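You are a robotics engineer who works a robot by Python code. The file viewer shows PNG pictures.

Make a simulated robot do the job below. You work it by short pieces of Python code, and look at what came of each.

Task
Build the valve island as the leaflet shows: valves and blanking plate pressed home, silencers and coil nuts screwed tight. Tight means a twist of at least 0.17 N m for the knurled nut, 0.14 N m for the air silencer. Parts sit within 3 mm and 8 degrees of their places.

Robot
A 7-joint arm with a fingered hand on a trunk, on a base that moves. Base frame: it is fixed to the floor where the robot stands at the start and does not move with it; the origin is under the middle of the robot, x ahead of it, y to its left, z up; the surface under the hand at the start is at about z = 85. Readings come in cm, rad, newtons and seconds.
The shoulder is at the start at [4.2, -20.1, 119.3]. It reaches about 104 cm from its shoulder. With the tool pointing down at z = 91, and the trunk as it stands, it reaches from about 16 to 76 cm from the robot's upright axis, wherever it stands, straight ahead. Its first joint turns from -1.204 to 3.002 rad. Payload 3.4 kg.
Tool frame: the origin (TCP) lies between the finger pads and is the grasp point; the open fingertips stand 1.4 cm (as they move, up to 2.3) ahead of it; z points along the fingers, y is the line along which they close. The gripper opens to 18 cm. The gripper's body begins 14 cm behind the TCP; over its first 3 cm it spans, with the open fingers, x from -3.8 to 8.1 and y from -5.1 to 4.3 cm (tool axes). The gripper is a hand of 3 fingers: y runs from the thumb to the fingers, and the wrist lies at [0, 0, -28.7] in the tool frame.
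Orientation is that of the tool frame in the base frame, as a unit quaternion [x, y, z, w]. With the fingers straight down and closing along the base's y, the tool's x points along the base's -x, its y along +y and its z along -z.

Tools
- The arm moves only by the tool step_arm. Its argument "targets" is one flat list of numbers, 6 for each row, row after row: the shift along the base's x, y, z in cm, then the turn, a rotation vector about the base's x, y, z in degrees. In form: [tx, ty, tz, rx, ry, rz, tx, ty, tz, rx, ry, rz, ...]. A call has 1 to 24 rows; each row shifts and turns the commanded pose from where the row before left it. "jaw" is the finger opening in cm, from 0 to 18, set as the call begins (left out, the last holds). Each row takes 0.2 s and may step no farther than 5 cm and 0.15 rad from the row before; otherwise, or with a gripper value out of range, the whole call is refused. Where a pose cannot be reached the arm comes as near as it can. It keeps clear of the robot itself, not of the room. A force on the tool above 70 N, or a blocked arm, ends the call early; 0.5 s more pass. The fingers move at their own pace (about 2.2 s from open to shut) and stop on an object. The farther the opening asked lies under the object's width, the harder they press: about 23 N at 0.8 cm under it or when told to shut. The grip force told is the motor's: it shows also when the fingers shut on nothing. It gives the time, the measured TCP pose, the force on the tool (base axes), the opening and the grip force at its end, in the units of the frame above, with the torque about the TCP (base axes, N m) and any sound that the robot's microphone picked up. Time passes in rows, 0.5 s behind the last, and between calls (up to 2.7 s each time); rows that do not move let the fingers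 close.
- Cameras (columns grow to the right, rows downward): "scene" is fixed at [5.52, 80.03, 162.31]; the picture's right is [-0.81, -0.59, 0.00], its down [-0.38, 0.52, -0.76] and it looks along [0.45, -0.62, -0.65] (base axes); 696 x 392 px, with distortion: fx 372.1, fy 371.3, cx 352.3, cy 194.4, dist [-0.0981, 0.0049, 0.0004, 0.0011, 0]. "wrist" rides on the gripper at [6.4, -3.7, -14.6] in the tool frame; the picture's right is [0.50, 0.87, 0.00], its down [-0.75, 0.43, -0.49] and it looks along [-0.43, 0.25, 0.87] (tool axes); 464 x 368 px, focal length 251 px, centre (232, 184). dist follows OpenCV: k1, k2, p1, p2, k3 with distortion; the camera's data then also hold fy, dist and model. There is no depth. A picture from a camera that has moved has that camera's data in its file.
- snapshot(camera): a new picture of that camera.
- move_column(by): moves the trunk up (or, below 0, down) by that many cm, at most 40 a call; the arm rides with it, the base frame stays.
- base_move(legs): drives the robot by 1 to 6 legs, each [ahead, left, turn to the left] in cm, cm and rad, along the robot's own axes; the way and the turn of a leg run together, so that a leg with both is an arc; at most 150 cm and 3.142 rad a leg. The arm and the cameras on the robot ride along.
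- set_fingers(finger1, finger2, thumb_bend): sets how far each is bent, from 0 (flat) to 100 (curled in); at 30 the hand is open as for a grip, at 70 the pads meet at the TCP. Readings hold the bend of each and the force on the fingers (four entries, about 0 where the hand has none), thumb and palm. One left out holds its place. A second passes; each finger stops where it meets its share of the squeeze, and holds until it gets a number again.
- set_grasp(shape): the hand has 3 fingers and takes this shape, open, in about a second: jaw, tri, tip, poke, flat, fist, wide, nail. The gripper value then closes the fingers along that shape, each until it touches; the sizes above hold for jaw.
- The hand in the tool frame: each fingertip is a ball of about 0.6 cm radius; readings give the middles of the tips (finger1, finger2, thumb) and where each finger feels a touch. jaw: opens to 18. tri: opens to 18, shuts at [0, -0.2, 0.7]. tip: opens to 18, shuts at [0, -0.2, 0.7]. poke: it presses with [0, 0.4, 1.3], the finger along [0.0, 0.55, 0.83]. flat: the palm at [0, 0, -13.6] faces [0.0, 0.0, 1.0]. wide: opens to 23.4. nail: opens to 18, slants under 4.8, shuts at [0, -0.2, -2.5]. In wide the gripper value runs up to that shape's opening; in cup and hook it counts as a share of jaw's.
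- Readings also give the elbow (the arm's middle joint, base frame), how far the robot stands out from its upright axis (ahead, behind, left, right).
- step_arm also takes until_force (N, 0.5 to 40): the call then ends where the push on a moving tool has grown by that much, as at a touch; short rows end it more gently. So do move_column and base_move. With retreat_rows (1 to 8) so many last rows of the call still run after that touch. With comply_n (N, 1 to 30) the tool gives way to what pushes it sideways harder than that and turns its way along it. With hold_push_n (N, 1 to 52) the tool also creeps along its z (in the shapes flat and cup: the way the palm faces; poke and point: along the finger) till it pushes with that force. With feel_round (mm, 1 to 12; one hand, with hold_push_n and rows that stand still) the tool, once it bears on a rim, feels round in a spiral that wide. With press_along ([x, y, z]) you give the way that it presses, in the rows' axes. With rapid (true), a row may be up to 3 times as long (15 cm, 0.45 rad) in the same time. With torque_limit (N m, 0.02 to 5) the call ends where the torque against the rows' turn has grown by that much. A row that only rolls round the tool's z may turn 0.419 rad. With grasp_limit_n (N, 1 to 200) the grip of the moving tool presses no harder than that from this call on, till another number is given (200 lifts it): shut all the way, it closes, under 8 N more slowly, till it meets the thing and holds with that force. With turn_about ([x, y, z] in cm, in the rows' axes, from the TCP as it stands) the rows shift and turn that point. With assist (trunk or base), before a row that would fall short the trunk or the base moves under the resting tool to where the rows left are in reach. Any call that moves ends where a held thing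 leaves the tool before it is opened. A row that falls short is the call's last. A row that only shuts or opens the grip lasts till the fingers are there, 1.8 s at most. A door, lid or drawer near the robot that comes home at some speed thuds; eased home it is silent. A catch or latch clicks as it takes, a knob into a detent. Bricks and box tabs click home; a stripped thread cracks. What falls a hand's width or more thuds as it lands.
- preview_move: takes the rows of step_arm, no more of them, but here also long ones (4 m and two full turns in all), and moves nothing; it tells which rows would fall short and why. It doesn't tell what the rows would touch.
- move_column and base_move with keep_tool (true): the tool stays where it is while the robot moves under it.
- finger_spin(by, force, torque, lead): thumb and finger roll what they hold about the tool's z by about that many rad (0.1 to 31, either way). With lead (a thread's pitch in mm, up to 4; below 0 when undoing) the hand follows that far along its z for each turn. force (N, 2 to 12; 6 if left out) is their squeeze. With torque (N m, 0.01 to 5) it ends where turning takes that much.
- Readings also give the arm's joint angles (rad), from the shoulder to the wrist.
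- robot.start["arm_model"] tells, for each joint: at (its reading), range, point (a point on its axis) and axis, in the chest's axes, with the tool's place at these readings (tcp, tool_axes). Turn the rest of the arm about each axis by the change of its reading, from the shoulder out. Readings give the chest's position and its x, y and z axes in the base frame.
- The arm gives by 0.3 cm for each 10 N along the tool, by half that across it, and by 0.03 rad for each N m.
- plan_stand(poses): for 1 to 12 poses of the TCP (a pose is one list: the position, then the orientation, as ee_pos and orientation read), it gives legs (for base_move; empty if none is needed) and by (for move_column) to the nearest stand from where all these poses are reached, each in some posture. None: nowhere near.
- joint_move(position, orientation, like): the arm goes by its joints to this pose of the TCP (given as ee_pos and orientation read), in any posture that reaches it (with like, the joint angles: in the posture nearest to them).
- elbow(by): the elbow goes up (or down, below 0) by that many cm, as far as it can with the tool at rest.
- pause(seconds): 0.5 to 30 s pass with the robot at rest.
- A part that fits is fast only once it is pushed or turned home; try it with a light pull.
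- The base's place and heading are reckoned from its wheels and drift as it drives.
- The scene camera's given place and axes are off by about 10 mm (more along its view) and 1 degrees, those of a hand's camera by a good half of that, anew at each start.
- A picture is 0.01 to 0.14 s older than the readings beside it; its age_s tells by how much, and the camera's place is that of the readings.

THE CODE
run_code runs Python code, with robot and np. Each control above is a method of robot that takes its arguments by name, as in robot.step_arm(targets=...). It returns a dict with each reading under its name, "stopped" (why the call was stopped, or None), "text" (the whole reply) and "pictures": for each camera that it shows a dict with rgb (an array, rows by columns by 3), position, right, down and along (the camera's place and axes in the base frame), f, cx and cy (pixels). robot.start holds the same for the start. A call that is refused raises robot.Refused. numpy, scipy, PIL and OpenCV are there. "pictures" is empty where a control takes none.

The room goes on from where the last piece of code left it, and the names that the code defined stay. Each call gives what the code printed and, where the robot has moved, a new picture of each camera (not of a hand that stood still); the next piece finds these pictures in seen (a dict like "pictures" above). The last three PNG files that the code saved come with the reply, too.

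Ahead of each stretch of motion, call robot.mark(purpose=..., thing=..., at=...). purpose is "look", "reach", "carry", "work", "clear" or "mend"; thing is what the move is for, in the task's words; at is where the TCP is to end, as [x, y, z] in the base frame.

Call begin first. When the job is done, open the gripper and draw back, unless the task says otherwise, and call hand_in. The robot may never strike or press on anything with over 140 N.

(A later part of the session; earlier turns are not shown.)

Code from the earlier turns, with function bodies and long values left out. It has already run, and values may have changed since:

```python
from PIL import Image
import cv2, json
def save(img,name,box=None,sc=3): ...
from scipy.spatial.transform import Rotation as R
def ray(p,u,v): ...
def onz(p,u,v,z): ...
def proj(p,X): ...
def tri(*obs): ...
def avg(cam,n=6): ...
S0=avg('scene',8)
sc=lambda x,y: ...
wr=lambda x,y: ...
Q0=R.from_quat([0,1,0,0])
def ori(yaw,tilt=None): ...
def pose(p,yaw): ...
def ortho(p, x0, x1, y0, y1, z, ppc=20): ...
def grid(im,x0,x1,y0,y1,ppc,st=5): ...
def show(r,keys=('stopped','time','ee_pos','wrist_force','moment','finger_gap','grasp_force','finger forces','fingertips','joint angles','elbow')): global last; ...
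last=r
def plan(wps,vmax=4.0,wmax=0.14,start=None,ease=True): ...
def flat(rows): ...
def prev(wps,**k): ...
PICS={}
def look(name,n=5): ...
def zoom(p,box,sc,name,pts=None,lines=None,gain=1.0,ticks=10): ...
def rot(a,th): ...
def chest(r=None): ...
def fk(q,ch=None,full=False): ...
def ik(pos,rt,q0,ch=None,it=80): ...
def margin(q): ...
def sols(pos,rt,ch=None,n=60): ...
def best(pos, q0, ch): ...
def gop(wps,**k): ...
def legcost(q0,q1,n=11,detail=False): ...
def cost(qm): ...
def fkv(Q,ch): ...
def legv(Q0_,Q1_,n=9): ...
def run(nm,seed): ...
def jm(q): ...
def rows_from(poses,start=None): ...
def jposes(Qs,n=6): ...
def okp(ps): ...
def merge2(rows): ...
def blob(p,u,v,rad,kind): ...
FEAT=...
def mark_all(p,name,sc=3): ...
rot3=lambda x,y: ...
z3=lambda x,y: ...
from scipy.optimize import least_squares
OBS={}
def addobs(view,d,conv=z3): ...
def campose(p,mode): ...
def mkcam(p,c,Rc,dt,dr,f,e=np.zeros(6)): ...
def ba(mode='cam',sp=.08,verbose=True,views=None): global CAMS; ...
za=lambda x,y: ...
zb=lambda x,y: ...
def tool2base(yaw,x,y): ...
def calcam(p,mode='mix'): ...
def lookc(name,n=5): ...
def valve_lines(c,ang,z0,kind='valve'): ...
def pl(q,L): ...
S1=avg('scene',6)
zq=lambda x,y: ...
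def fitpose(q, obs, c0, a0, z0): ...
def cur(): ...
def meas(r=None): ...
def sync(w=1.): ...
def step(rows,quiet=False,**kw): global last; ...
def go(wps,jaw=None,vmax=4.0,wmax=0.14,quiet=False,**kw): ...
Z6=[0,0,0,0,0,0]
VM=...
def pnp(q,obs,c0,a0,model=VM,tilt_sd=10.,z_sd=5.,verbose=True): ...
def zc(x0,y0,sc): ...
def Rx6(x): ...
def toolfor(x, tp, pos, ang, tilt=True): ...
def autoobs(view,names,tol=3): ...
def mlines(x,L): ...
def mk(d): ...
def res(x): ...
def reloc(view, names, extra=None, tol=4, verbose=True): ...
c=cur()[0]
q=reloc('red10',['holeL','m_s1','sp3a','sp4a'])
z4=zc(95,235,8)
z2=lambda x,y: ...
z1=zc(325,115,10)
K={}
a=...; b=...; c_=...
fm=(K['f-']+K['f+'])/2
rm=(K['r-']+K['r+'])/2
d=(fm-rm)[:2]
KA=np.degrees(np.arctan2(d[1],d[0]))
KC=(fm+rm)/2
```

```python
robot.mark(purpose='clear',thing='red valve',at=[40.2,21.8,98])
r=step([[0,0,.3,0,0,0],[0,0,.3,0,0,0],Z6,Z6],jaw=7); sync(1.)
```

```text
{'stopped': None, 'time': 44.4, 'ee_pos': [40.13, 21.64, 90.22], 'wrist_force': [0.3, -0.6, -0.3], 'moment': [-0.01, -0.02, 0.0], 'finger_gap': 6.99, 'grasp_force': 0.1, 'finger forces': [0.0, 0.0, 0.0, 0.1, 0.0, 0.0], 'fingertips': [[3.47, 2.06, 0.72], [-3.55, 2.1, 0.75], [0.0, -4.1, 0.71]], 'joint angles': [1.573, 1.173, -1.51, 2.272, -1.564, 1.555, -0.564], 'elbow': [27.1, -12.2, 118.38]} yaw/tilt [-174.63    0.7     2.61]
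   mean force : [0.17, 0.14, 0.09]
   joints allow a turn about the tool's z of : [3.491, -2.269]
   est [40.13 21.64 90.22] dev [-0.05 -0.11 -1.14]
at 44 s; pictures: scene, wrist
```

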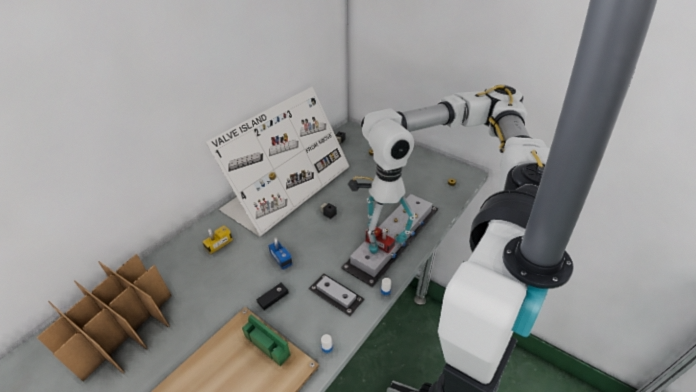

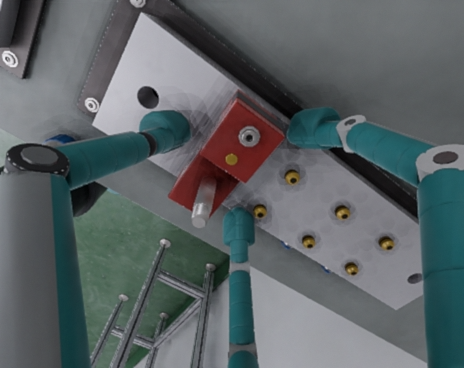

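```python
q=lookc('red11'); FEAT['holeR']=(np.array([40.15,2.2,88.88]),.65,'dark')
q=reloc('red11',['holeL','sp2a','sp2b','sp3a','sp3b','sp4a','sp4b'])
zoom(q,(140,60,440,320),5,'b.png',gain=1.3,pts=proj(q,Rx6([0,0,0,180,0,0]).apply(list(VM.values()))+[40.15,22.9,88.9]))
g=KC[:2]+tool2base(KA,0,1.15); print(g)
robot.mark(purpose='reach',thing='blanking plate',at=[g[0],g[1],87.0])
c=cur()[0]
r=gop([(c+[0,0,4.5],None),((41,24,98.5),175),((48,40,98),115),((g[0],g[1],90.5),KA)],vmax=4)
q=lookc('k1'); q=reloc('k1',['b_btn','sm_s1','sm_s2','sm_h1'])
t,rt=cur(); tips=t+rt.apply(np.array(last['fingertips']))
zoom(q,(130,60,340,260),6,'a.png',pts=proj(q,np.vstack([tips,t])),lines=pl(q,valve_lines(KC[:2],KA,85.5,'blank')),gain=1.5)
```

```text
reloc [-0.037 -0.02   0.012] [-0.032  0.003 -0.031] {'holeL': [0.2, -0.3], 'sp2a': [0.1, -0.0], 'sp2b': [-1.1, 1.1], 'sp3a': [0.1, -0.2], 'sp3b': [0.2, -0.2], 'sp4a': [0.0, 0.1], 'sp4b': [0.0, -0.0]}
[51.588 50.647]
{'stopped': None, 'time': 48.2, 'ee_pos': [51.52, 50.68, 90.71], 'wrist_force': [0.1, 0.5, 0.3], 'moment': [-0.01, 0.01, -0.01], 'finger_gap': 6.99, 'grasp_force': 0.0, 'finger forces': [0.0, 0.1, 0.0, 0.1, 0.0, 0.0], 'fingertips': [[3.47, 2.06, 0.72], [-3.55, 2.1, 0.75], [0.0, -4.1, 0.71]], 'joint angles': [1.684, 0.251, -1.614, 1.62, -1.538, 1.536, 1.517], 'elbow': [47.53, 15.67, 120.93]} yaw/tilt [81.56 -0.09  0.07]
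   joints allow a turn about the tool's z of : [1.396, -4.363]
   est [51.574 50.654 90.542] dev [-0.068  0.033  0.21 ]
miss k1 b_btn [190.553 -58.646] (np.float64(197.3916791107485), np.float64(-58.64634170721931))
reloc [-0.121 -0.122 -0.171] [0.006 0.027 0.027] {'sm_s1': [-0.1, -0.7], 'sm_s2': [-0.2, 3.4], 'sm_h1': [0.4, -0.4]}
at 48 s; pictures: scene, wrist, b.png, a.png
```

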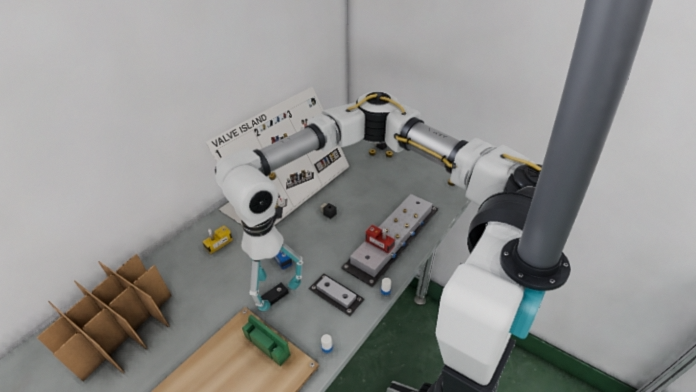

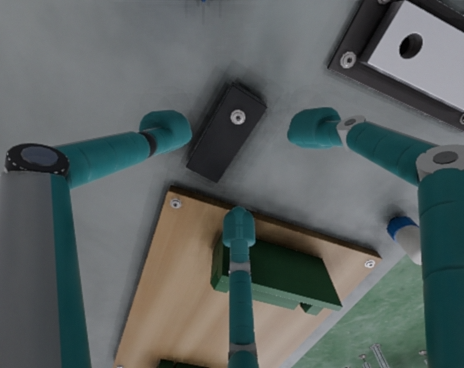

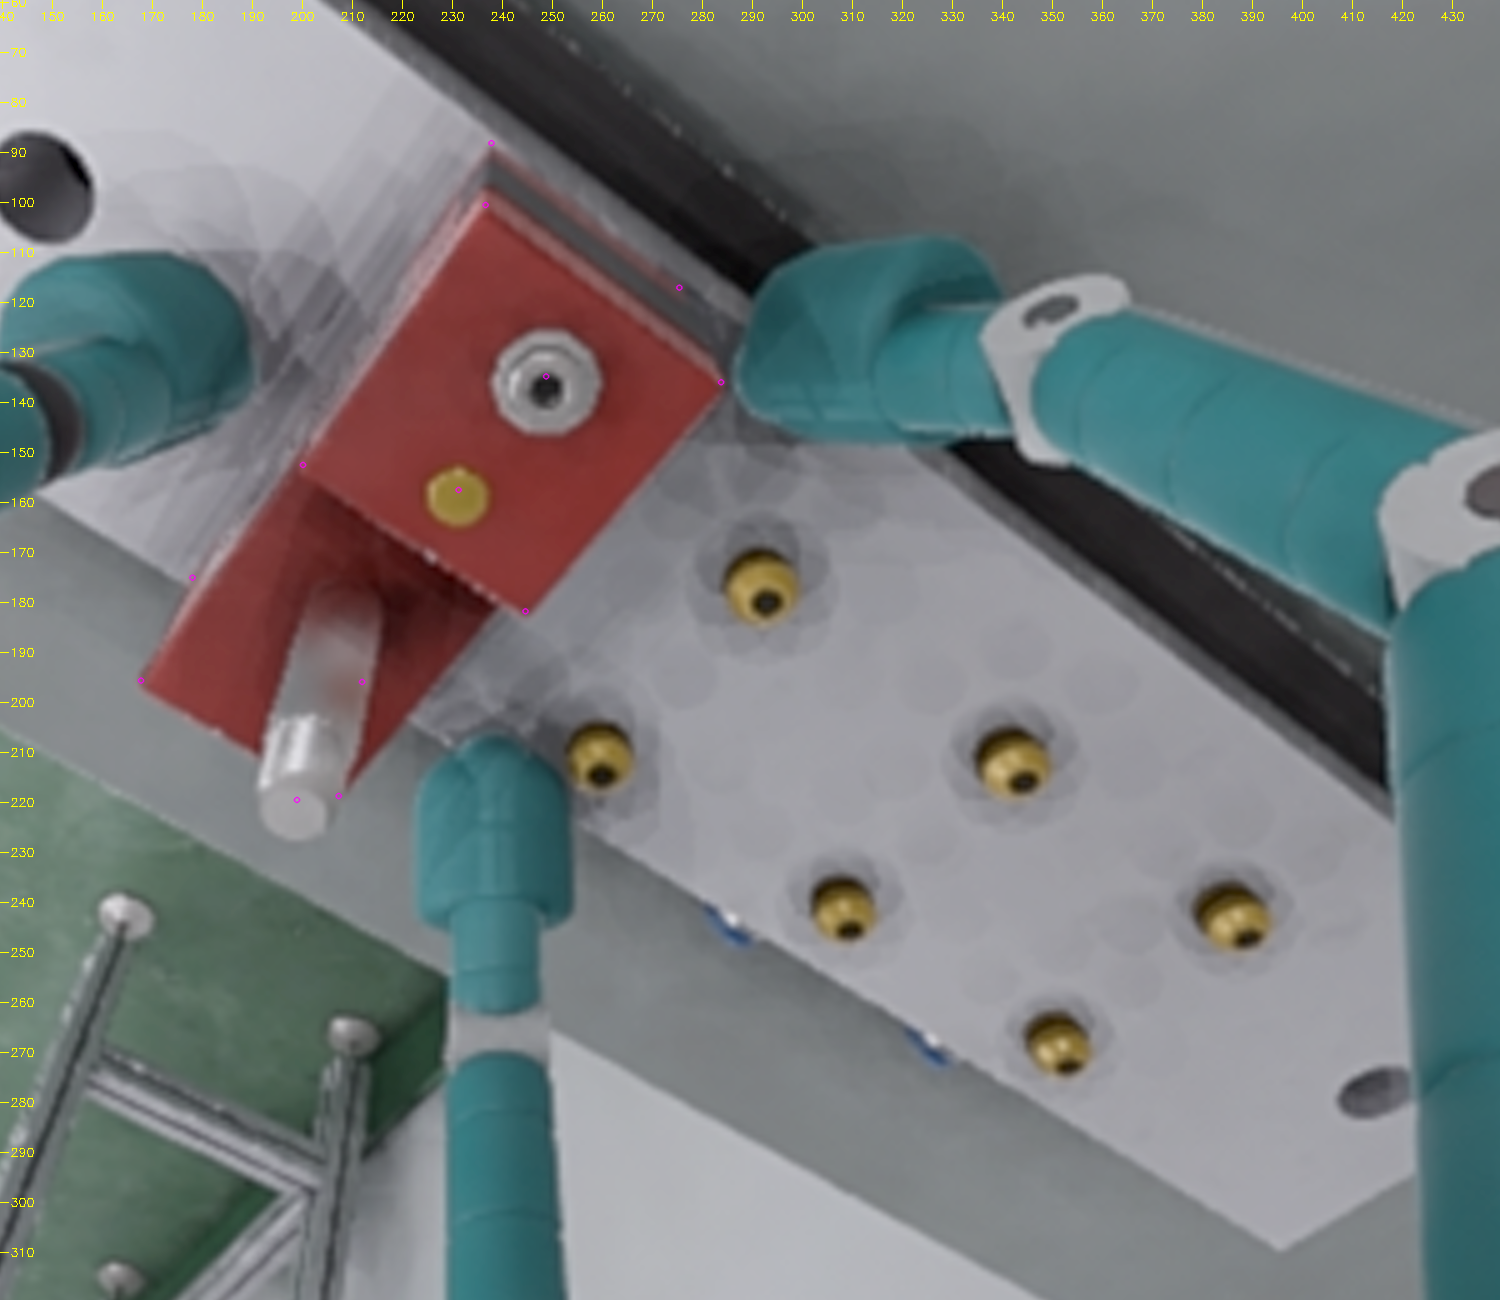

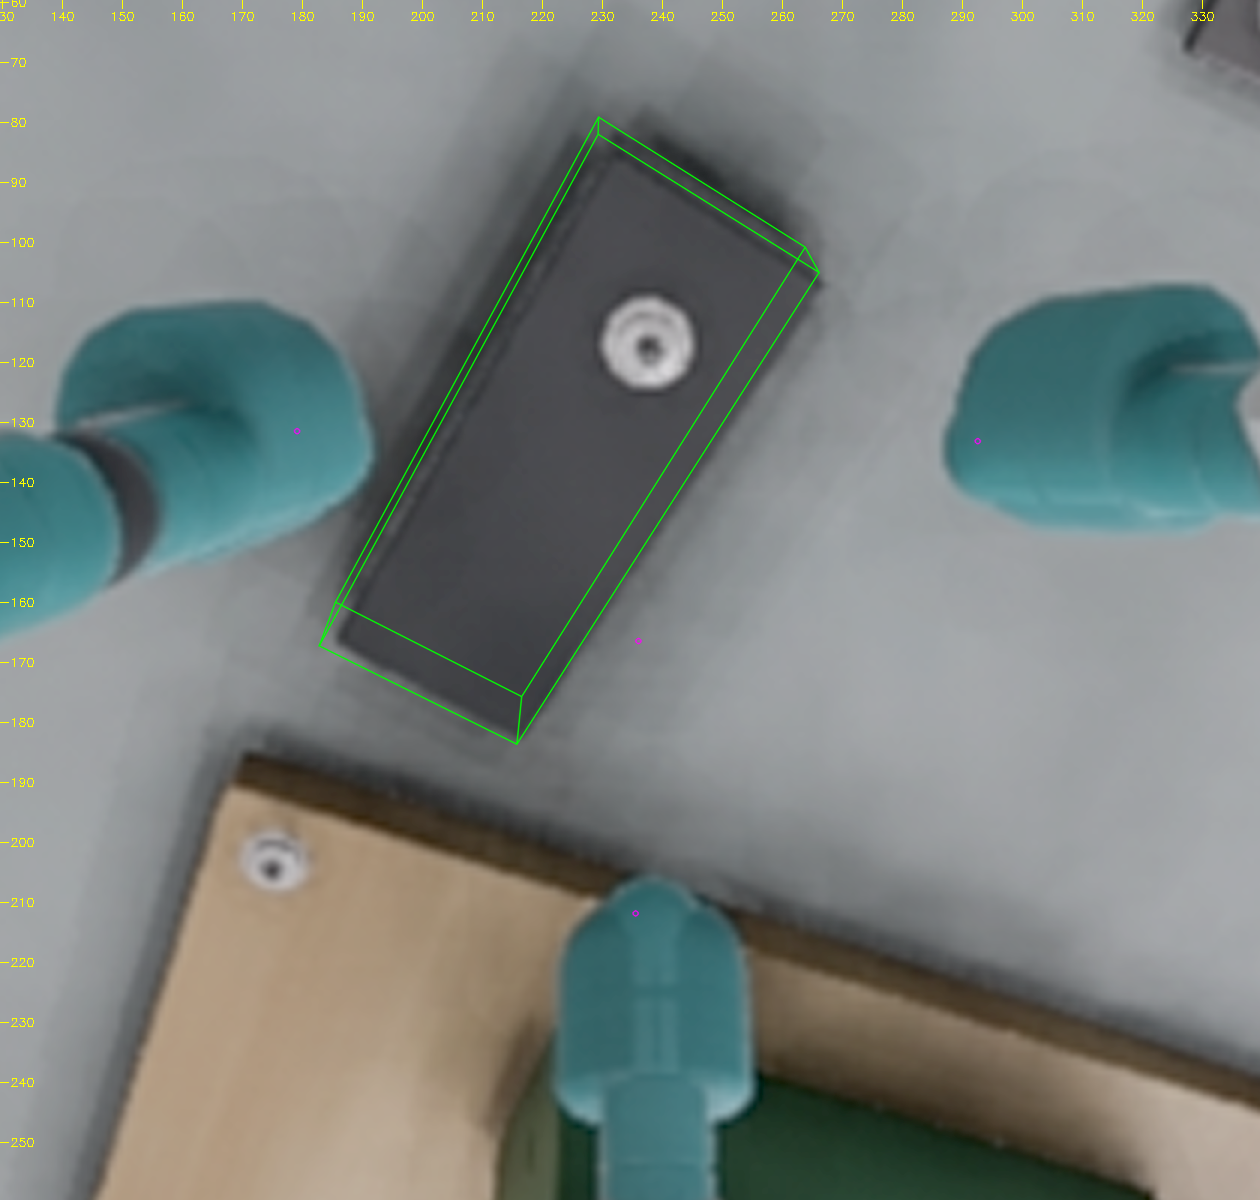

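```python
r=go([((g[0],g[1],87.0),KA)],vmax=1,until_force=5)
if not r['stopped']:
    r=step([Z6]*3,jaw=0); 
    r=robot.pause(seconds=.5); show(r)
    q=lookc('k2'); zoom(q,(160,80,310,230),8,'a.png',gain=1.6)
```

```text
{'stopped': None, 'time': 50.0, 'ee_pos': [51.61, 50.66, 87.17], 'wrist_force': [-0.7, 0.8, 0.4], 'moment': [-0.01, 0.01, -0.01], 'finger_gap': 6.99, 'grasp_force': 0.0, 'finger forces': [0.1, 0.0, 0.0, 0.0, 0.0, 0.0], 'fingertips': [[3.47, 2.06, 0.72], [-3.55, 2.1, 0.75], [0.0, -4.1, 0.71]], 'joint angles': [1.635, 0.248, -1.648, 1.609, -1.583, 1.494, 1.513], 'elbow': [47.27, 15.72, 118.97]} yaw/tilt [81.49  0.07  0.09]
   joints allow a turn about the tool's z of : [1.396, -4.363]
   est [51.592 50.65  87.034] dev [0.022 0.013 0.17 ]
{'stopped': None, 'time': 52.2, 'ee_pos': [51.65, 50.64, 87.15], 'wrist_force': [0.0, 0.1, 0.6], 'moment': [0.0, 0.0, 0.0], 'finger_gap': 3.23, 'grasp_force': 23.0, 'finger forces': [16.8, 16.7, 0.1, 0.0, 26.2, 0.0], 'fingertips': [[0.47, 1.19, 0.32], [-0.35, 1.2, 0.33], [-0.01, -2.39, 0.61]], 'joint angles': [1.635, 0.248, -1.648, 1.609, -1.583, 1.494, 1.511], 'elbow': [47.56, 15.48, 118.9]} yaw/tilt [81.49  0.07  0.09]
   mean force : [0.06, -0.05, -0.13]
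   touch : [[0.41, 1.04, 0.44], [-0.4, 0.98, 0.36], [0.0, -2.08, 0.59]]
   joints allow a turn about the tool's z of : [1.396, -4.363]
   est [51.604 50.648 87.057] dev [ 0.058 -0.01   0.116]
{'stopped': None, 'time': 52.8, 'ee_pos': [51.65, 50.64, 87.16], 'wrist_force': [0.4, -0.2, -0.4], 'moment': [-0.02, 0.0, 0.0], 'finger_gap': 3.23, 'grasp_force': 22.9, 'finger forces': [17.0, 16.9, 0.0, 0.0, 26.3, 0.0], 'fingertips': [[0.47, 1.19, 0.32], [-0.35, 1.2, 0.33], [-0.01, -2.39, 0.61]], 'joint angles': [1.635, 0.248, -1.648, 1.609, -1.583, 1.494, 1.511], 'elbow': [47.56, 15.48, 118.9]} yaw/tilt [81.49  0.07  0.09]
   mean force : [0.0, 0.15, 0.33]
   touch : [[0.44, 0.97, 0.46], [-0.38, 1.02, 0.43], [0.02, -2.14, 0.59]]
at 53 s; pictures: scene, wrist, a.png
```

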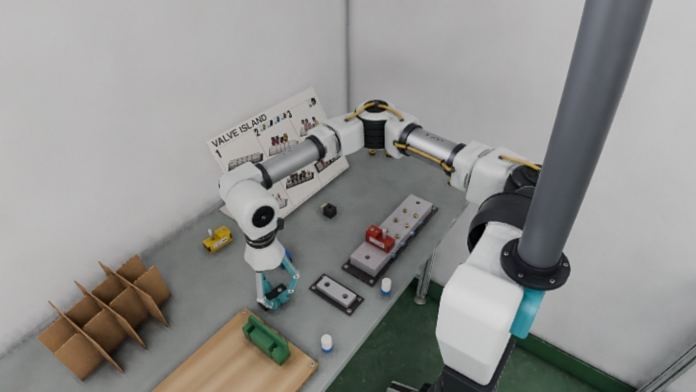

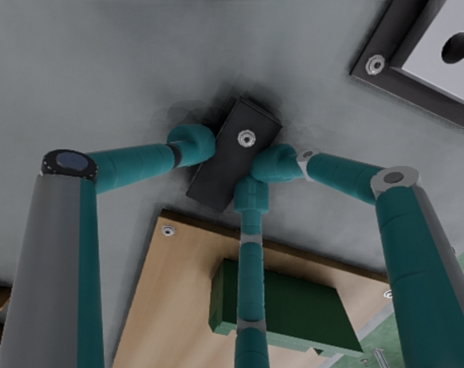

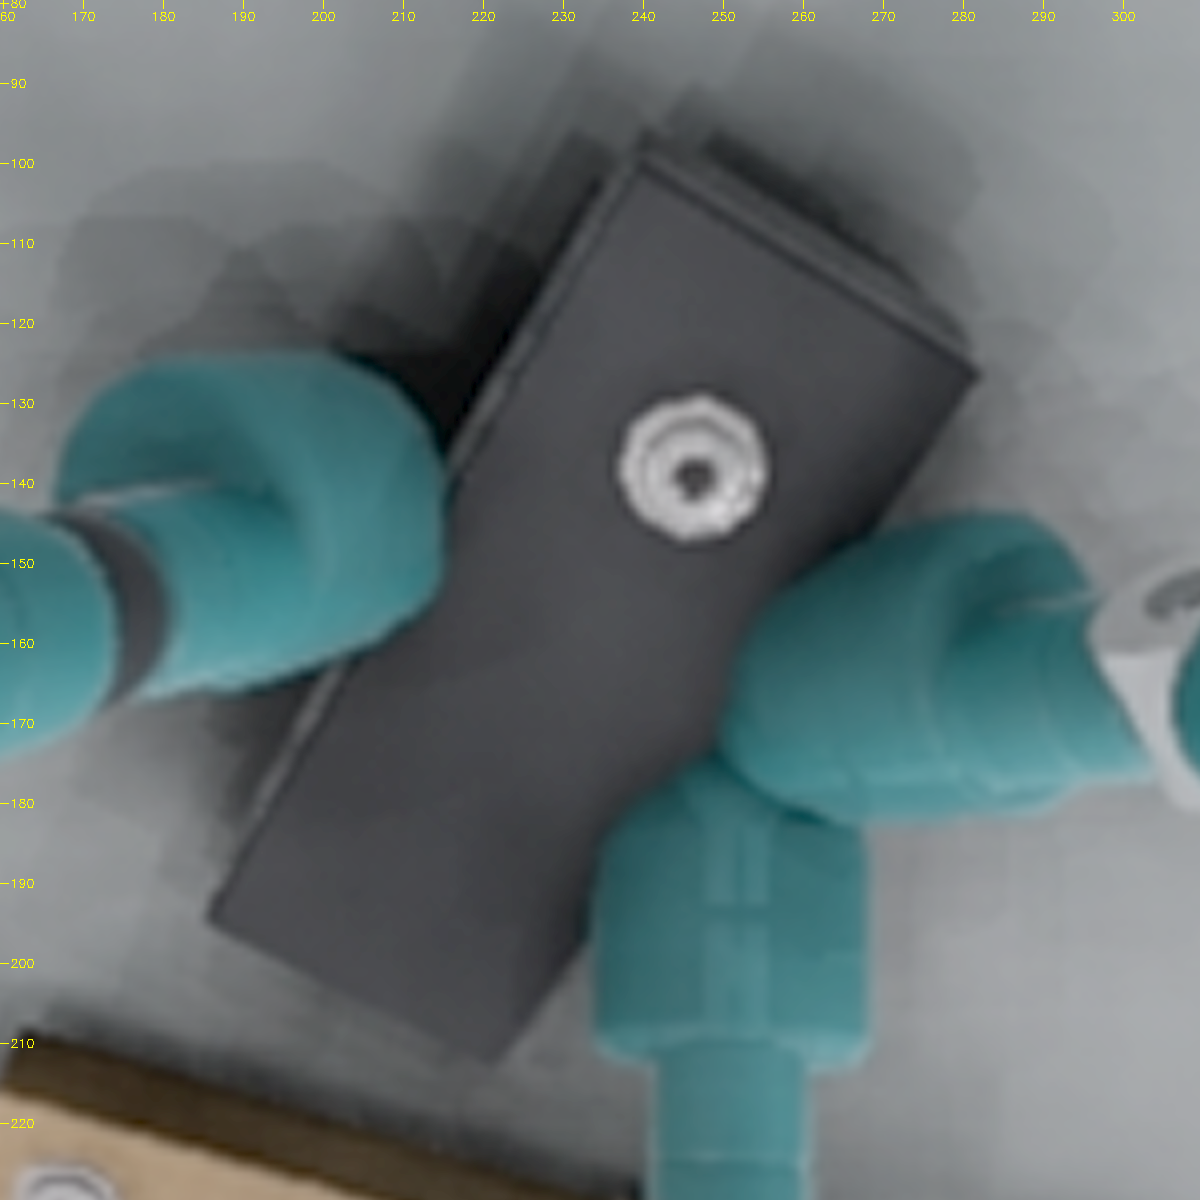

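```python
z=zc(130,60,6); ok1={k:z(*v) for k,v in {'r-':(612,152),'r+':(826,287),'f-':(337,637),'f+':(517,735),'btn':(647,342)}.items()}
for k,v in ok1.items():
    X=onz(CAMS['k1'],*v,86.93); print(k,R.from_euler('z',-KA,degrees=True).apply(X-KC))
KM={'r-':(-3.65,-1.4,1.42),'r+':(-3.65,1.4,1.42),'f-':(3.65,-1.4,1.42),'f+':(3.65,1.4,1.42),'btn':(-1.87,0,1.5),'rb-':(-3.65,-1.4,0)}
pnp(CAMS['k1'],ok1,(*KC[:2],85.5),KA,KM,z_sd=.1)
z=zc(160,80,8); ok2={k:z(*v) for k,v in {'r-':(638,166),'r+':(981,376),'f-':(206,917),'f+':(494,1068),'btn':(694,467),'rb-':(645,128)}.items()}
xk=pnp(CAMS['k2'],ok2,(*KC[:2],85.5),KA,KM,z_sd=.2)
```

```text
r- [-3.619 -1.266 -0.027]
r+ [-3.605  1.667 -0.027]
f- [ 3.45  -1.345 -0.027]
f+ [ 3.558  1.434 -0.027]
btn [-1.984  0.182 -0.027]
pnp [52.522 50.386 85.5   80.56  -2.747  3.051] res [ 1.  -0.6 -0.3 -0.6  0.1 -0.   0.2 -0.1 -1.   1.4]
pnp [52.144 50.648 85.711 81.692 -0.669  3.859] res [ 0.9 -0.3 -0.5 -1.   0.3  0.5 -0.2 -0.5 -1.3  1.3  0.7 -0.1]
at 53 s; pictures: none, as the robot has not moved
```

```python
OBS['k1'].pop('sm_s2',None); CAMS['k1']=calcam(PICS['k1'])
ks=['r-','r+','f-','f+','btn']
oK4=dict(zip(ks+['rb-','fb-','rb+'],[z4(*v) for v in [(523,165),(636,308),(75,322),(205,440),(475,283),(555,91),(117,238),(655,222)]]))
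oK2=dict(zip(ks+['rb-','fb-','rb+'],[z2(*v) for v in [(1222,166),(1322,292),(843,279),(958,392),(1184,262),(1263,113),(893,219),(1350,234)]]))
oK1=dict(zip(ks,[z1(*v) for v in [(131,241),(227,155),(330,429),(424,346),(234,243)]]))
def mkk(d):
    L,Wd,H,bx,bz=d
    return {'r-':(-L,-Wd,H),'r+':(-L,Wd,H),'f-':(L,-Wd,H),'f+':(L,Wd,H),'btn':(bx,0,bz),'rb-':(-L,-Wd,0),'fb-':(L,-Wd,0),'rb+':(-L,Wd,0)}
sets=[('red4',oK4),('red2',oK2),('W1',oK1),('k1',ok1)]
def res(x):
    M=mkk(x[:5]); out=[]
    for i,(v,o) in enumerate(sets):
        e=x[9+3*i:12+3*i]; out+=[(proj(CAMS[v],Rx6([0,0,0,x[8],0,0]).apply([M[k] for k in o])+x[5:8]+e)-np.array(list(o.values()))).ravel()/.35,e/.07]
    return np.concatenate(out)
o=least_squares(res,np.r_[3.6,1.4,1.4,-1.9,1.5,KC[:2],85.5,KA,np.zeros(12)],loss='soft_l1'); print(o.x,np.sqrt(np.mean(o.fun**2))*.35)
KM=mkk(o.x[:5])
xk=pnp(CAMS['k2'],ok2,(*KC[:2],85.5),KA,KM,z_sd=.2)
```

```text
[ 3.609  1.425  1.421 -2.006  1.623 52.691 50.596 85.425 80.634 -0.027 -0.015  0.002 -0.011 -0.012 -0.003  0.021 -0.015 -0.01   0.016  0.05   0.01 ] 0.3681158731811603
pnp [52.152 50.623 85.801 81.615 -0.641  4.244] res [ 0.2 -0.1 -0.3 -0.1 -0.2  0.1  0.2 -0.2 -0.2  0.1  0.2  0.1]
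at 53 s; pictures: none, as the robot has not moved
```

```python
P,Rr=toolfor(xk,PICS['k2']['tcp'],(40.15,12.9,90.9),180); print(P,(Rr*Q0.inv()).as_euler('zyx',degrees=True))
robot.mark(purpose='carry',thing='blanking plate',at=list(map(float,P)))
c=cur()[0]
r=gop([(c+[0,0,2.5],None),((51.5,44,94),95),((49,24,97),150),((43,13.5,95.5),175),(P,Rr)],vmax=4)
q=lookc('k3'); zoom(q,(0,0,464,368),3,'a.png',ticks=20,pts=proj(q,[FEAT[k][0] for k in FEAT if k[:2] in('sp','ho','m_','sm')]))
zoom(q,(160,80,310,230),8,'b.png',gain=1.5)
```

```text
[40.233 12.266 92.112] [179.703   1.279   4.074]
{'stopped': None, 'time': 56.5, 'ee_pos': [40.47, 12.29, 92.14], 'wrist_force': [0.0, -0.4, -0.7], 'moment': [-0.01, 0.01, -0.01], 'finger_gap': 3.22, 'grasp_force': 22.6, 'finger forces': [18.7, 18.0, 0.0, 0.0, 25.8, 0.1], 'fingertips': [[0.47, 1.19, 0.32], [-0.35, 1.2, 0.33], [-0.01, -2.39, 0.61]], 'joint angles': [1.536, 1.442, -1.445, 2.194, -1.503, 1.573, -0.81], 'elbow': [17.6, -16.17, 119.79]} yaw/tilt [179.61   1.36   4.02]
   touch : [[0.24, 0.93, 0.43], [-0.33, 0.98, 0.38], [0.0, -2.12, 0.51]]
   joints allow a turn about the tool's z of : [3.84, -2.094]
   est [40.28  12.27  92.118] dev [0.237 0.024 0.028]
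at 56 s; pictures: scene, wrist, a.png, b.png
```

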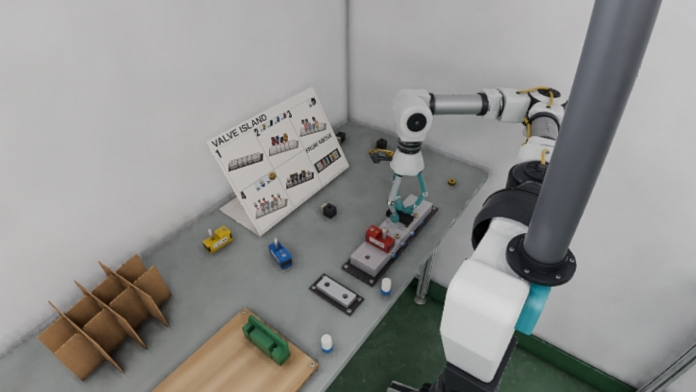

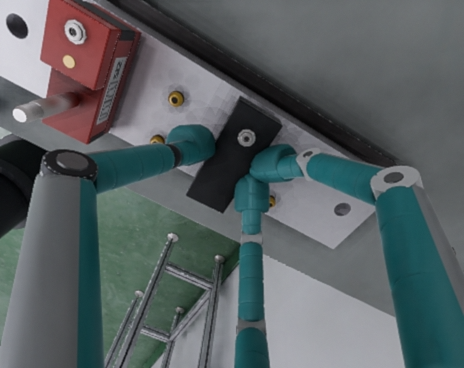

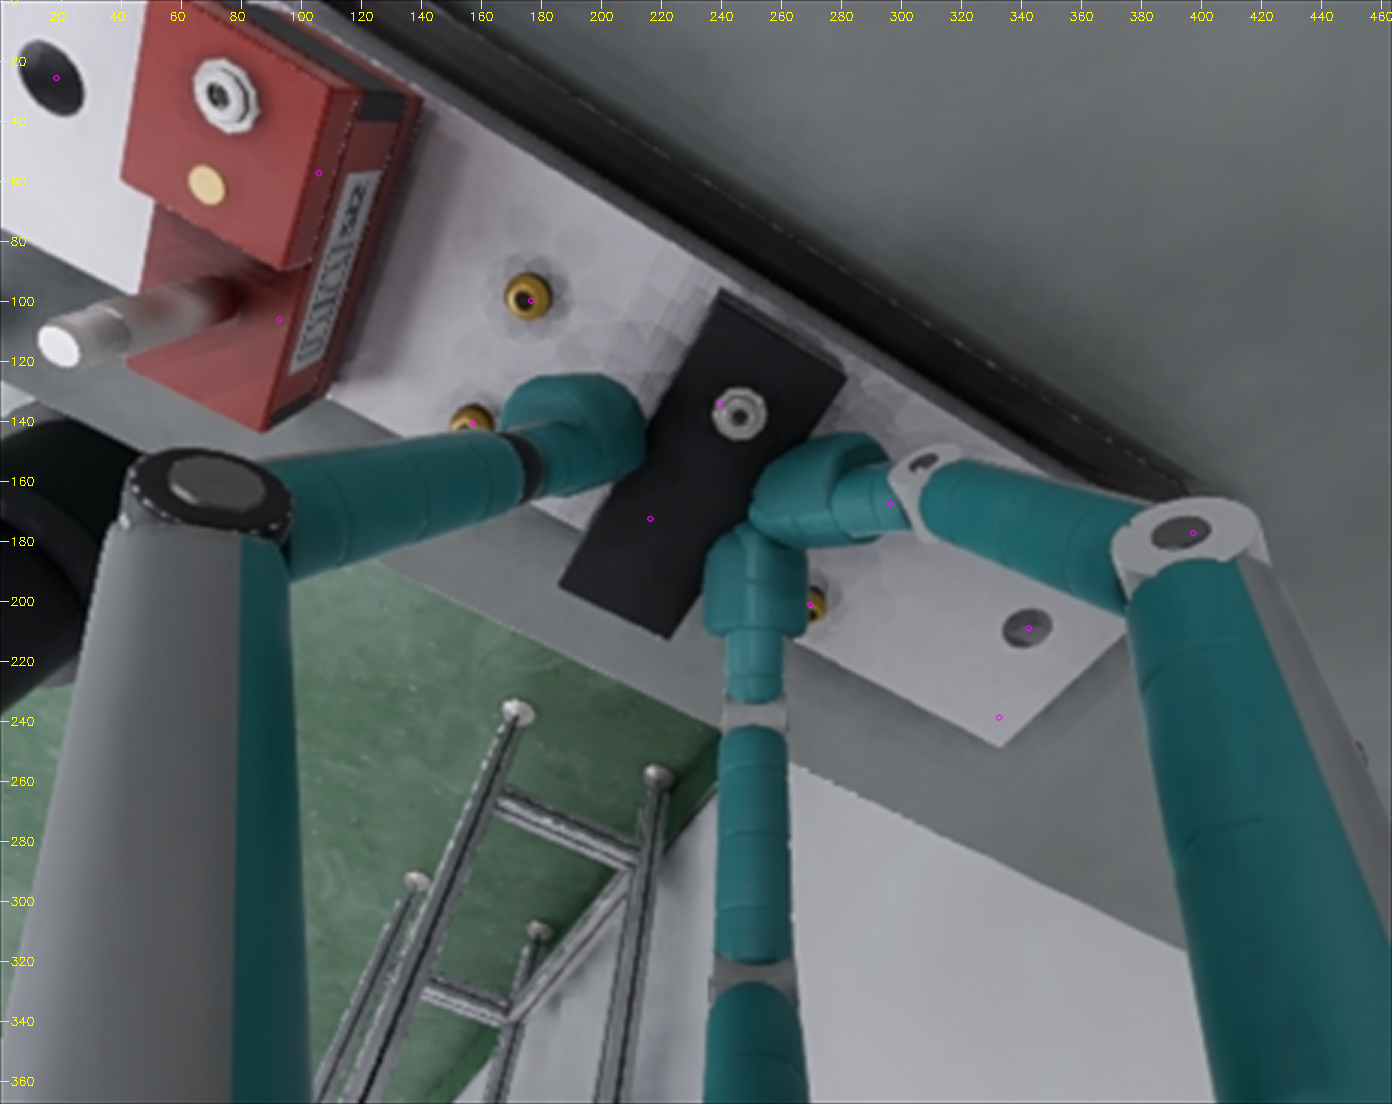

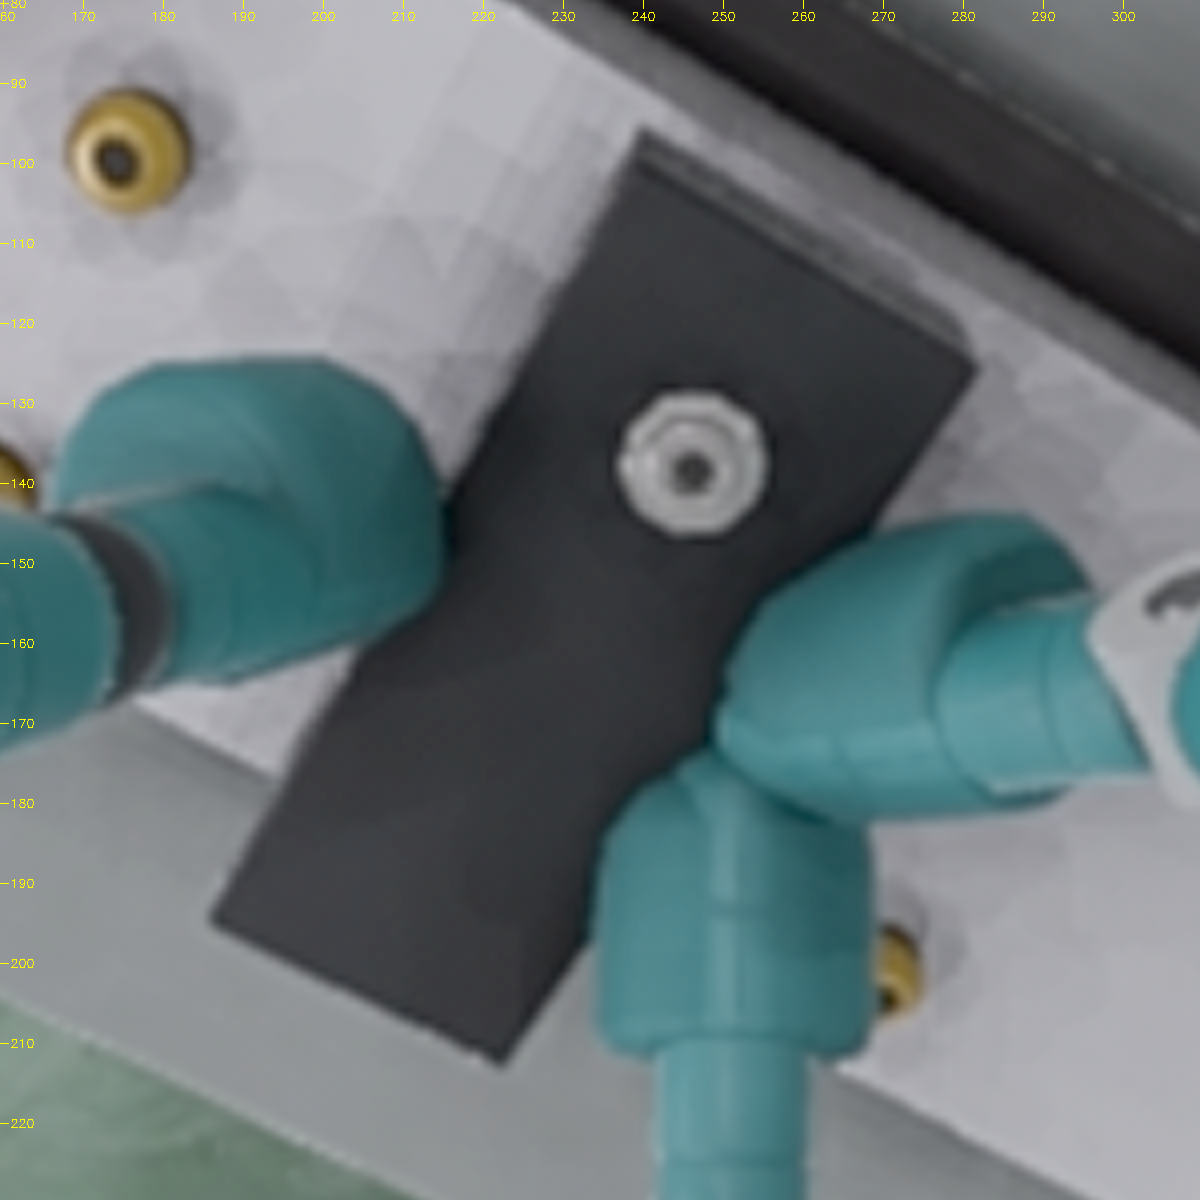

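```python
FEAT['sp2b']=(np.array([41.35,17.9,89.28]),.45,'brass'); FEAT['cRF']=(np.array([36.37,-0.1,88.9]),0,None)
OBS['red11']['holeR']=zc(140,60,5)(1376,1092); OBS['red11']['cRF']=zc(140,60,5)(1281,1252)
q=reloc('k3',['holeL','holeR','sp2b'],extra={'cRF':z3(1001,748)})
OBS['red10'].pop('m_s1',None)
ba('mix',verbose=False)
print({n:FEAT[n][0].round(2).tolist() for n in FEAT if n[:2] in('sp','ho','cL','cR')})
q=CAMS['k3']
z=zc(160,80,8); ok3={k:z(*v) for k,v in {'r-':(635,164),'r+':(980,371),'f-':(207,919),'f+':(503,1068),'btn':(693,464),'rb-':(642,125)}.items()}
xk=pnp(q,ok3,(40.15,12.9,90.9),180,KM,z_sd=.3)
orr={k:z3(*v) for k,v in {'btn':(227,95),'led':(207,185),'stem':(59,346),'f-':(125,364),'f+':(262,433),'b-':(120,177),'b+':(284,268),'r+':(330,89),'rb+':(424,98),'fb+':(326,397)}.items()}
pnp(q,orr,(40.15,22.9,88.9),180)
```

```text
reloc [ 0.037 -0.043 -0.046] [-0.037 -0.018 -0.071] {'holeL': [-0.0, 0.1], 'holeR': [0.1, 0.3], 'sp2b': [0.2, -0.3], 'cRF': [-0.3, -0.1]}
mix cost 42.7 dt [-0.525  0.214  0.284] [0.053 0.174 0.259] dr deg [-0.35   0.309  0.136] [0.09  0.108 0.151] f 250.6058074586636
{'holeL': [40.12, 28.66, 88.74], 'sp1b': [41.34, 22.96, 89.18], 'sp2b': [41.31, 17.94, 89.14], 'sp1a': [37.77, 22.9, 89.28], 'sp2a': [37.8, 17.99, 89.21], 'sp3a': [37.75, 12.95, 89.16], 'sp3b': [41.35, 12.96, 89.18], 'holeR': [40.14, 2.25, 88.73], 'sp4b': [41.35, 7.95, 89.18], 'sp4a': [37.69, 7.79, 89.04], 'cLB': [43.95, 30.93, 88.77], 'cLF': [36.39, 30.92, 88.83], 'cRB': [43.92, -0.15, 88.67], 'cRF': [36.33, -0.12, 88.75]}
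pnp [ 40.423  12.91   90.88  180.228   0.049  -0.109] res [ 0.1 -0.2 -0.1 -0.1  0.2  0.2 -0.2 -0.2 -0.1  0.3  0.2  0. ]
pnp [ 40.173  22.894  88.943 179.82   -0.453  -0.162] res [ 0.2  0.2  0.2 -0.2  0.1 -0.5 -0.2  0.1 -0.3  0.3 -0.1  1.1 -0.8  0.7  0.3 -0.7  0.1 -0.2  0.3 -0.9]
at 56 s; pictures: none, as the robot has not moved
```

```python
MZ=88.76; SX=40.13; SY=[22.95,17.95,12.95,7.95]
P,Rr=toolfor(xk,cur(),(SX,SY[2],89.9),180); print(P,(Rr*Q0.inv()).as_euler('zyx',degrees=True))
robot.mark(purpose='carry',thing='blanking plate',at=list(map(float,P)))
r=step(plan([(P,Rr)],vmax=.4,ease=False))
robot.mark(purpose='work',thing='blanking plate',at=list(map(float,P-[0,0,1.1])))
r=step([Z6]*14,hold_push_n=22,press_along=[0,0,-1])
print('bottom z',meas()[0][2]-(P[2]-89.9))
q=lookc('k4'); q=reloc('k4',['holeR','sp2b']); zoom(q,(160,80,310,230),8,'b.png',gain=1.5,pts=proj(q,Rx6([0,0,0,180,0,0]).apply(list(KM.values()))+[SX,SY[2],MZ]))
```

```text
[39.987 12.312 91.139] [179.449   1.388   4.019]
{'stopped': None, 'time': 57.4, 'ee_pos': [40.09, 12.32, 91.22], 'wrist_force': [0.7, -0.2, 0.2], 'moment': [0.02, -0.05, 0.0], 'finger_gap': 3.22, 'grasp_force': 23.3, 'finger forces': [18.9, 18.0, 0.1, 0.1, 26.1, 0.0], 'fingertips': [[0.47, 1.19, 0.32], [-0.35, 1.2, 0.33], [-0.01, -2.39, 0.61]], 'joint angles': [1.515, 1.445, -1.456, 2.201, -1.522, 1.55, -0.806], 'elbow': [17.18, -15.84, 119.92]} yaw/tilt [179.49   1.59   4.02]
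   touch : [[0.27, 1.0, 0.43], [-0.37, 0.99, 0.4], [-0.01, -2.06, 0.6]]
   joints allow a turn about the tool's z of : [3.84, -2.094]
   est [40.008 12.313 91.155] dev [0.103 0.008 0.081]
{'stopped': None, 'time': 60.4, 'ee_pos': [40.16, 12.38, 90.16], 'wrist_force': [1.7, -1.7, 21.8], 'moment': [0.02, -0.04, -0.01], 'finger_gap': 3.23, 'grasp_force': 22.5, 'finger forces': [0.1, 0.1, 0.0, 0.0, 27.3, 0.0], 'fingertips': [[0.33, 1.18, 0.15], [-0.23, 1.33, 0.28], [-0.01, -2.39, 0.61]], 'joint angles': [1.494, 1.447, -1.463, 2.196, -1.541, 1.525, -0.813], 'elbow': [16.77, -15.46, 119.41]} yaw/tilt [179.38   1.24   4.02]
   mean force : [2.0, -1.32, 16.39]
   touch : [None, None, [-0.01, -2.1, 0.59]]
   joints allow a turn about the tool's z of : [3.84, -2.094]
   heard : snap
   est [40.16 12.38 90.16] dev [ 0.152  0.067 -0.995]
bottom z 88.92138100738586
reloc [-0.031 -0.045 -0.014] [-0.008  0.006  0.004] {'holeR': [-0.0, -0.0], 'sp2b': [0.0, 0.0]}
at 60 s; pictures: scene, wrist, b.png
```

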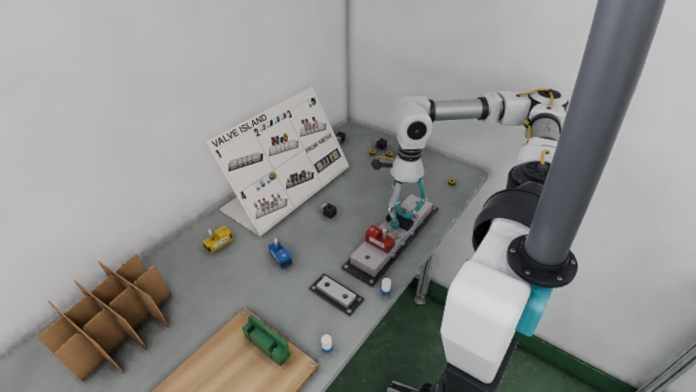

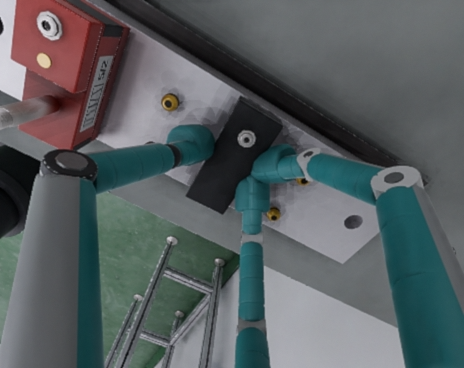

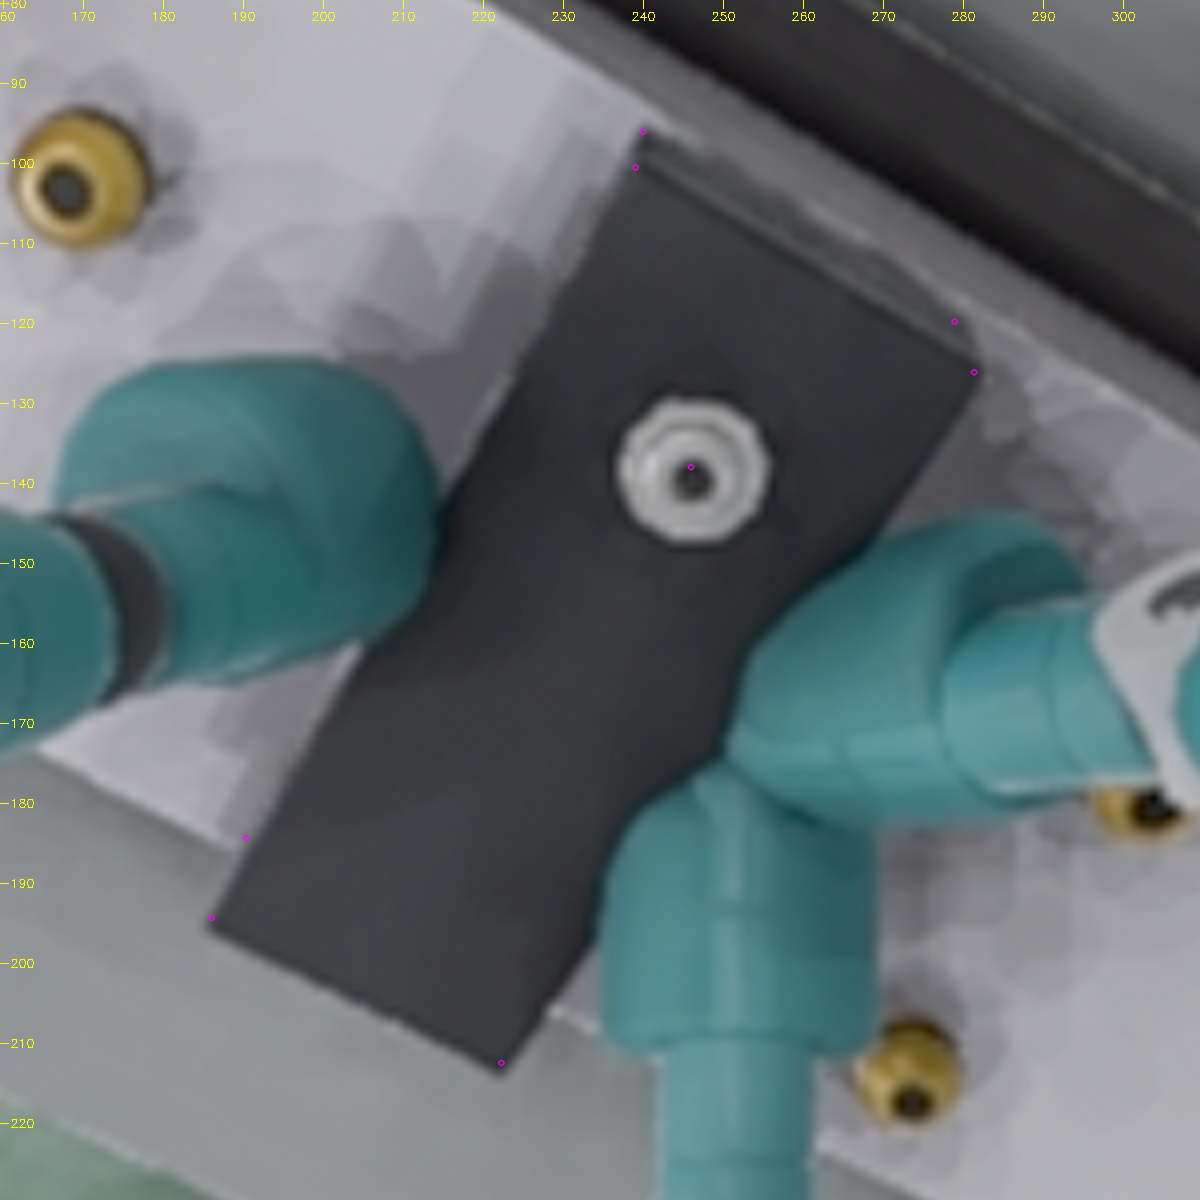

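```python
robot.mark(purpose='work',thing='blanking plate',at=[40.15,12.35,90.3])
r=step([[0,0,.32,0,0,0]]*4+[Z6]*2); sync(1.)
```

```text
{'stopped': None, 'time': 61.7, 'ee_pos': [40.18, 12.32, 90.44], 'wrist_force': [1.9, 1.0, -5.5], 'moment': [0.0, -0.01, -0.02], 'finger_gap': 3.19, 'grasp_force': 22.8, 'finger forces': [19.7, 19.9, 0.0, 0.0, 26.0, 0.1], 'fingertips': [[0.54, 1.33, 0.33], [-0.34, 1.3, 0.26], [-0.01, -2.39, 0.61]], 'joint angles': [1.496, 1.45, -1.454, 2.204, -1.536, 1.532, -0.808], 'elbow': [17.14, -16.12, 119.34]} yaw/tilt [179.38   1.24   4.13]
   mean force : [1.89, 0.66, -4.11]
   touch : [[0.32, 1.04, 0.56], [-0.14, 1.0, 0.52], [0.04, -2.09, 0.56]]
   joints allow a turn about the tool's z of : [3.84, -2.094]
   est [40.18 12.32 90.44] dev [ 0.02 -0.06 -1.  ]
at 62 s; pictures: scene, wrist
```

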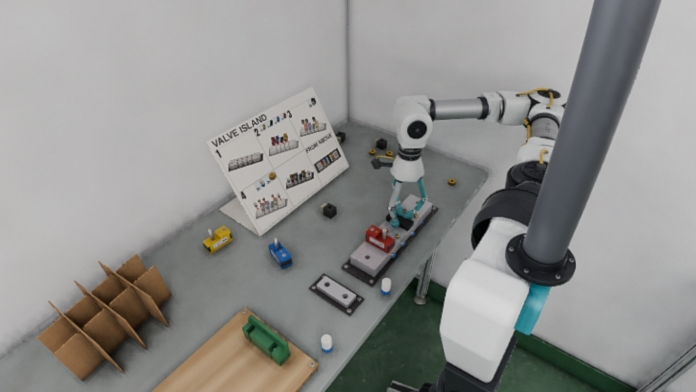

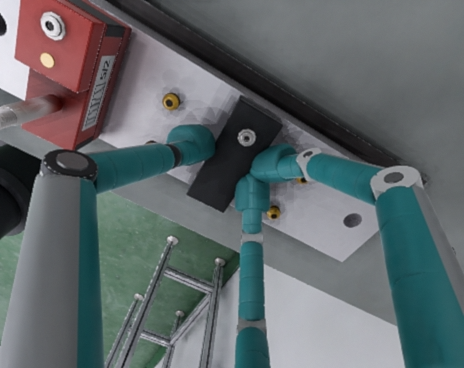

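```python
t,rt=PICS['red3']['tcp']
# correct the scene camera on known marks
sp={'holeL':(710,589),'holeR':(911,371),'sp1a':(790,548),'sp1b':(744,523),'sp2a':(830,504),'sp2b':(785,481),'sp3a':(867,461),'sp3b':(823,440),'sp4a':(904,423),'sp4b':(859,402),'sm_h1':(549,697),'sm_h2':(620,744),'k_btn':(357,717),'b_btn':(375,580),'c1':(560,387),'nutB':(729,166),'nutC':(797,173),'lBL':(281,503),'lBR':(637,228),'m_s1':(726,686),'m_s2':(625,626)}
X=np.array([FEAT[k][0] for k in sp]); uv=np.array([(190+x/4-.375,110+y/4-.375) for x,y in sp.values()])
def scam(p,e):
    M=(R.from_rotvec(e[3:])*R.from_matrix(np.array([p['right'],p['down'],p['along']]).T)).as_matrix(); q=dict(p); q.update(position=np.array(p['position'])+e[:3],right=M[:,0],down=M[:,1],along=M[:,2]); return q
o=least_squares(lambda e:np.r_[(proj(scam(S0,e),X)-uv).ravel()/.4,e[:3]/1.5,e[3:]/.02],np.zeros(6),loss='soft_l1'); SE=o.x; print(SE,np.abs(o.fun[:-6]*.4).mean())
SC=scam(S1,SE)
ys=np.arange(2,-12,-1/40); zs=np.arange(-16,3,1/40); Y,Zz=np.meshgrid(ys,zs)
uvv=proj(SC,t+rt.apply(np.stack([0*Y.ravel(),Y.ravel(),Zz.ravel()],1))).reshape(*Y.shape,2).astype(np.float32)
im=cv2.remap(S1['rgb'],uvv[...,0],uvv[...,1],cv2.INTER_CUBIC)
for y in range(-11,2): cv2.line(im,(int((2-y)*40),0),(int((2-y)*40),760),(255,255,0),1); cv2.putText(im,str(y),(int((2-y)*40)+2,12),0,.4,(255,0,0),1)
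for zz in range(-15,3): cv2.line(im,(0,int((zz+16)*40)),(560,int((zz+16)*40)),(255,255,0),1); cv2.putText(im,str(zz),(2,int((zz+16)*40)-2),0,.4,(255,0,0),1)
Image.fromarray(im).save('a.png')
a=zoom(CAMS['W1'],(258,195,302,238),14,None);b=zoom(scam(S0,SE),(196,218,240,261),14,None)
Image.fromarray(np.hstack([a,b])).save('b.png')
```

```text
[0.472 0.824 0.36  0.001 0.001 0.009] 0.1526368607536123
at 62 s; pictures: a.png, b.png
```

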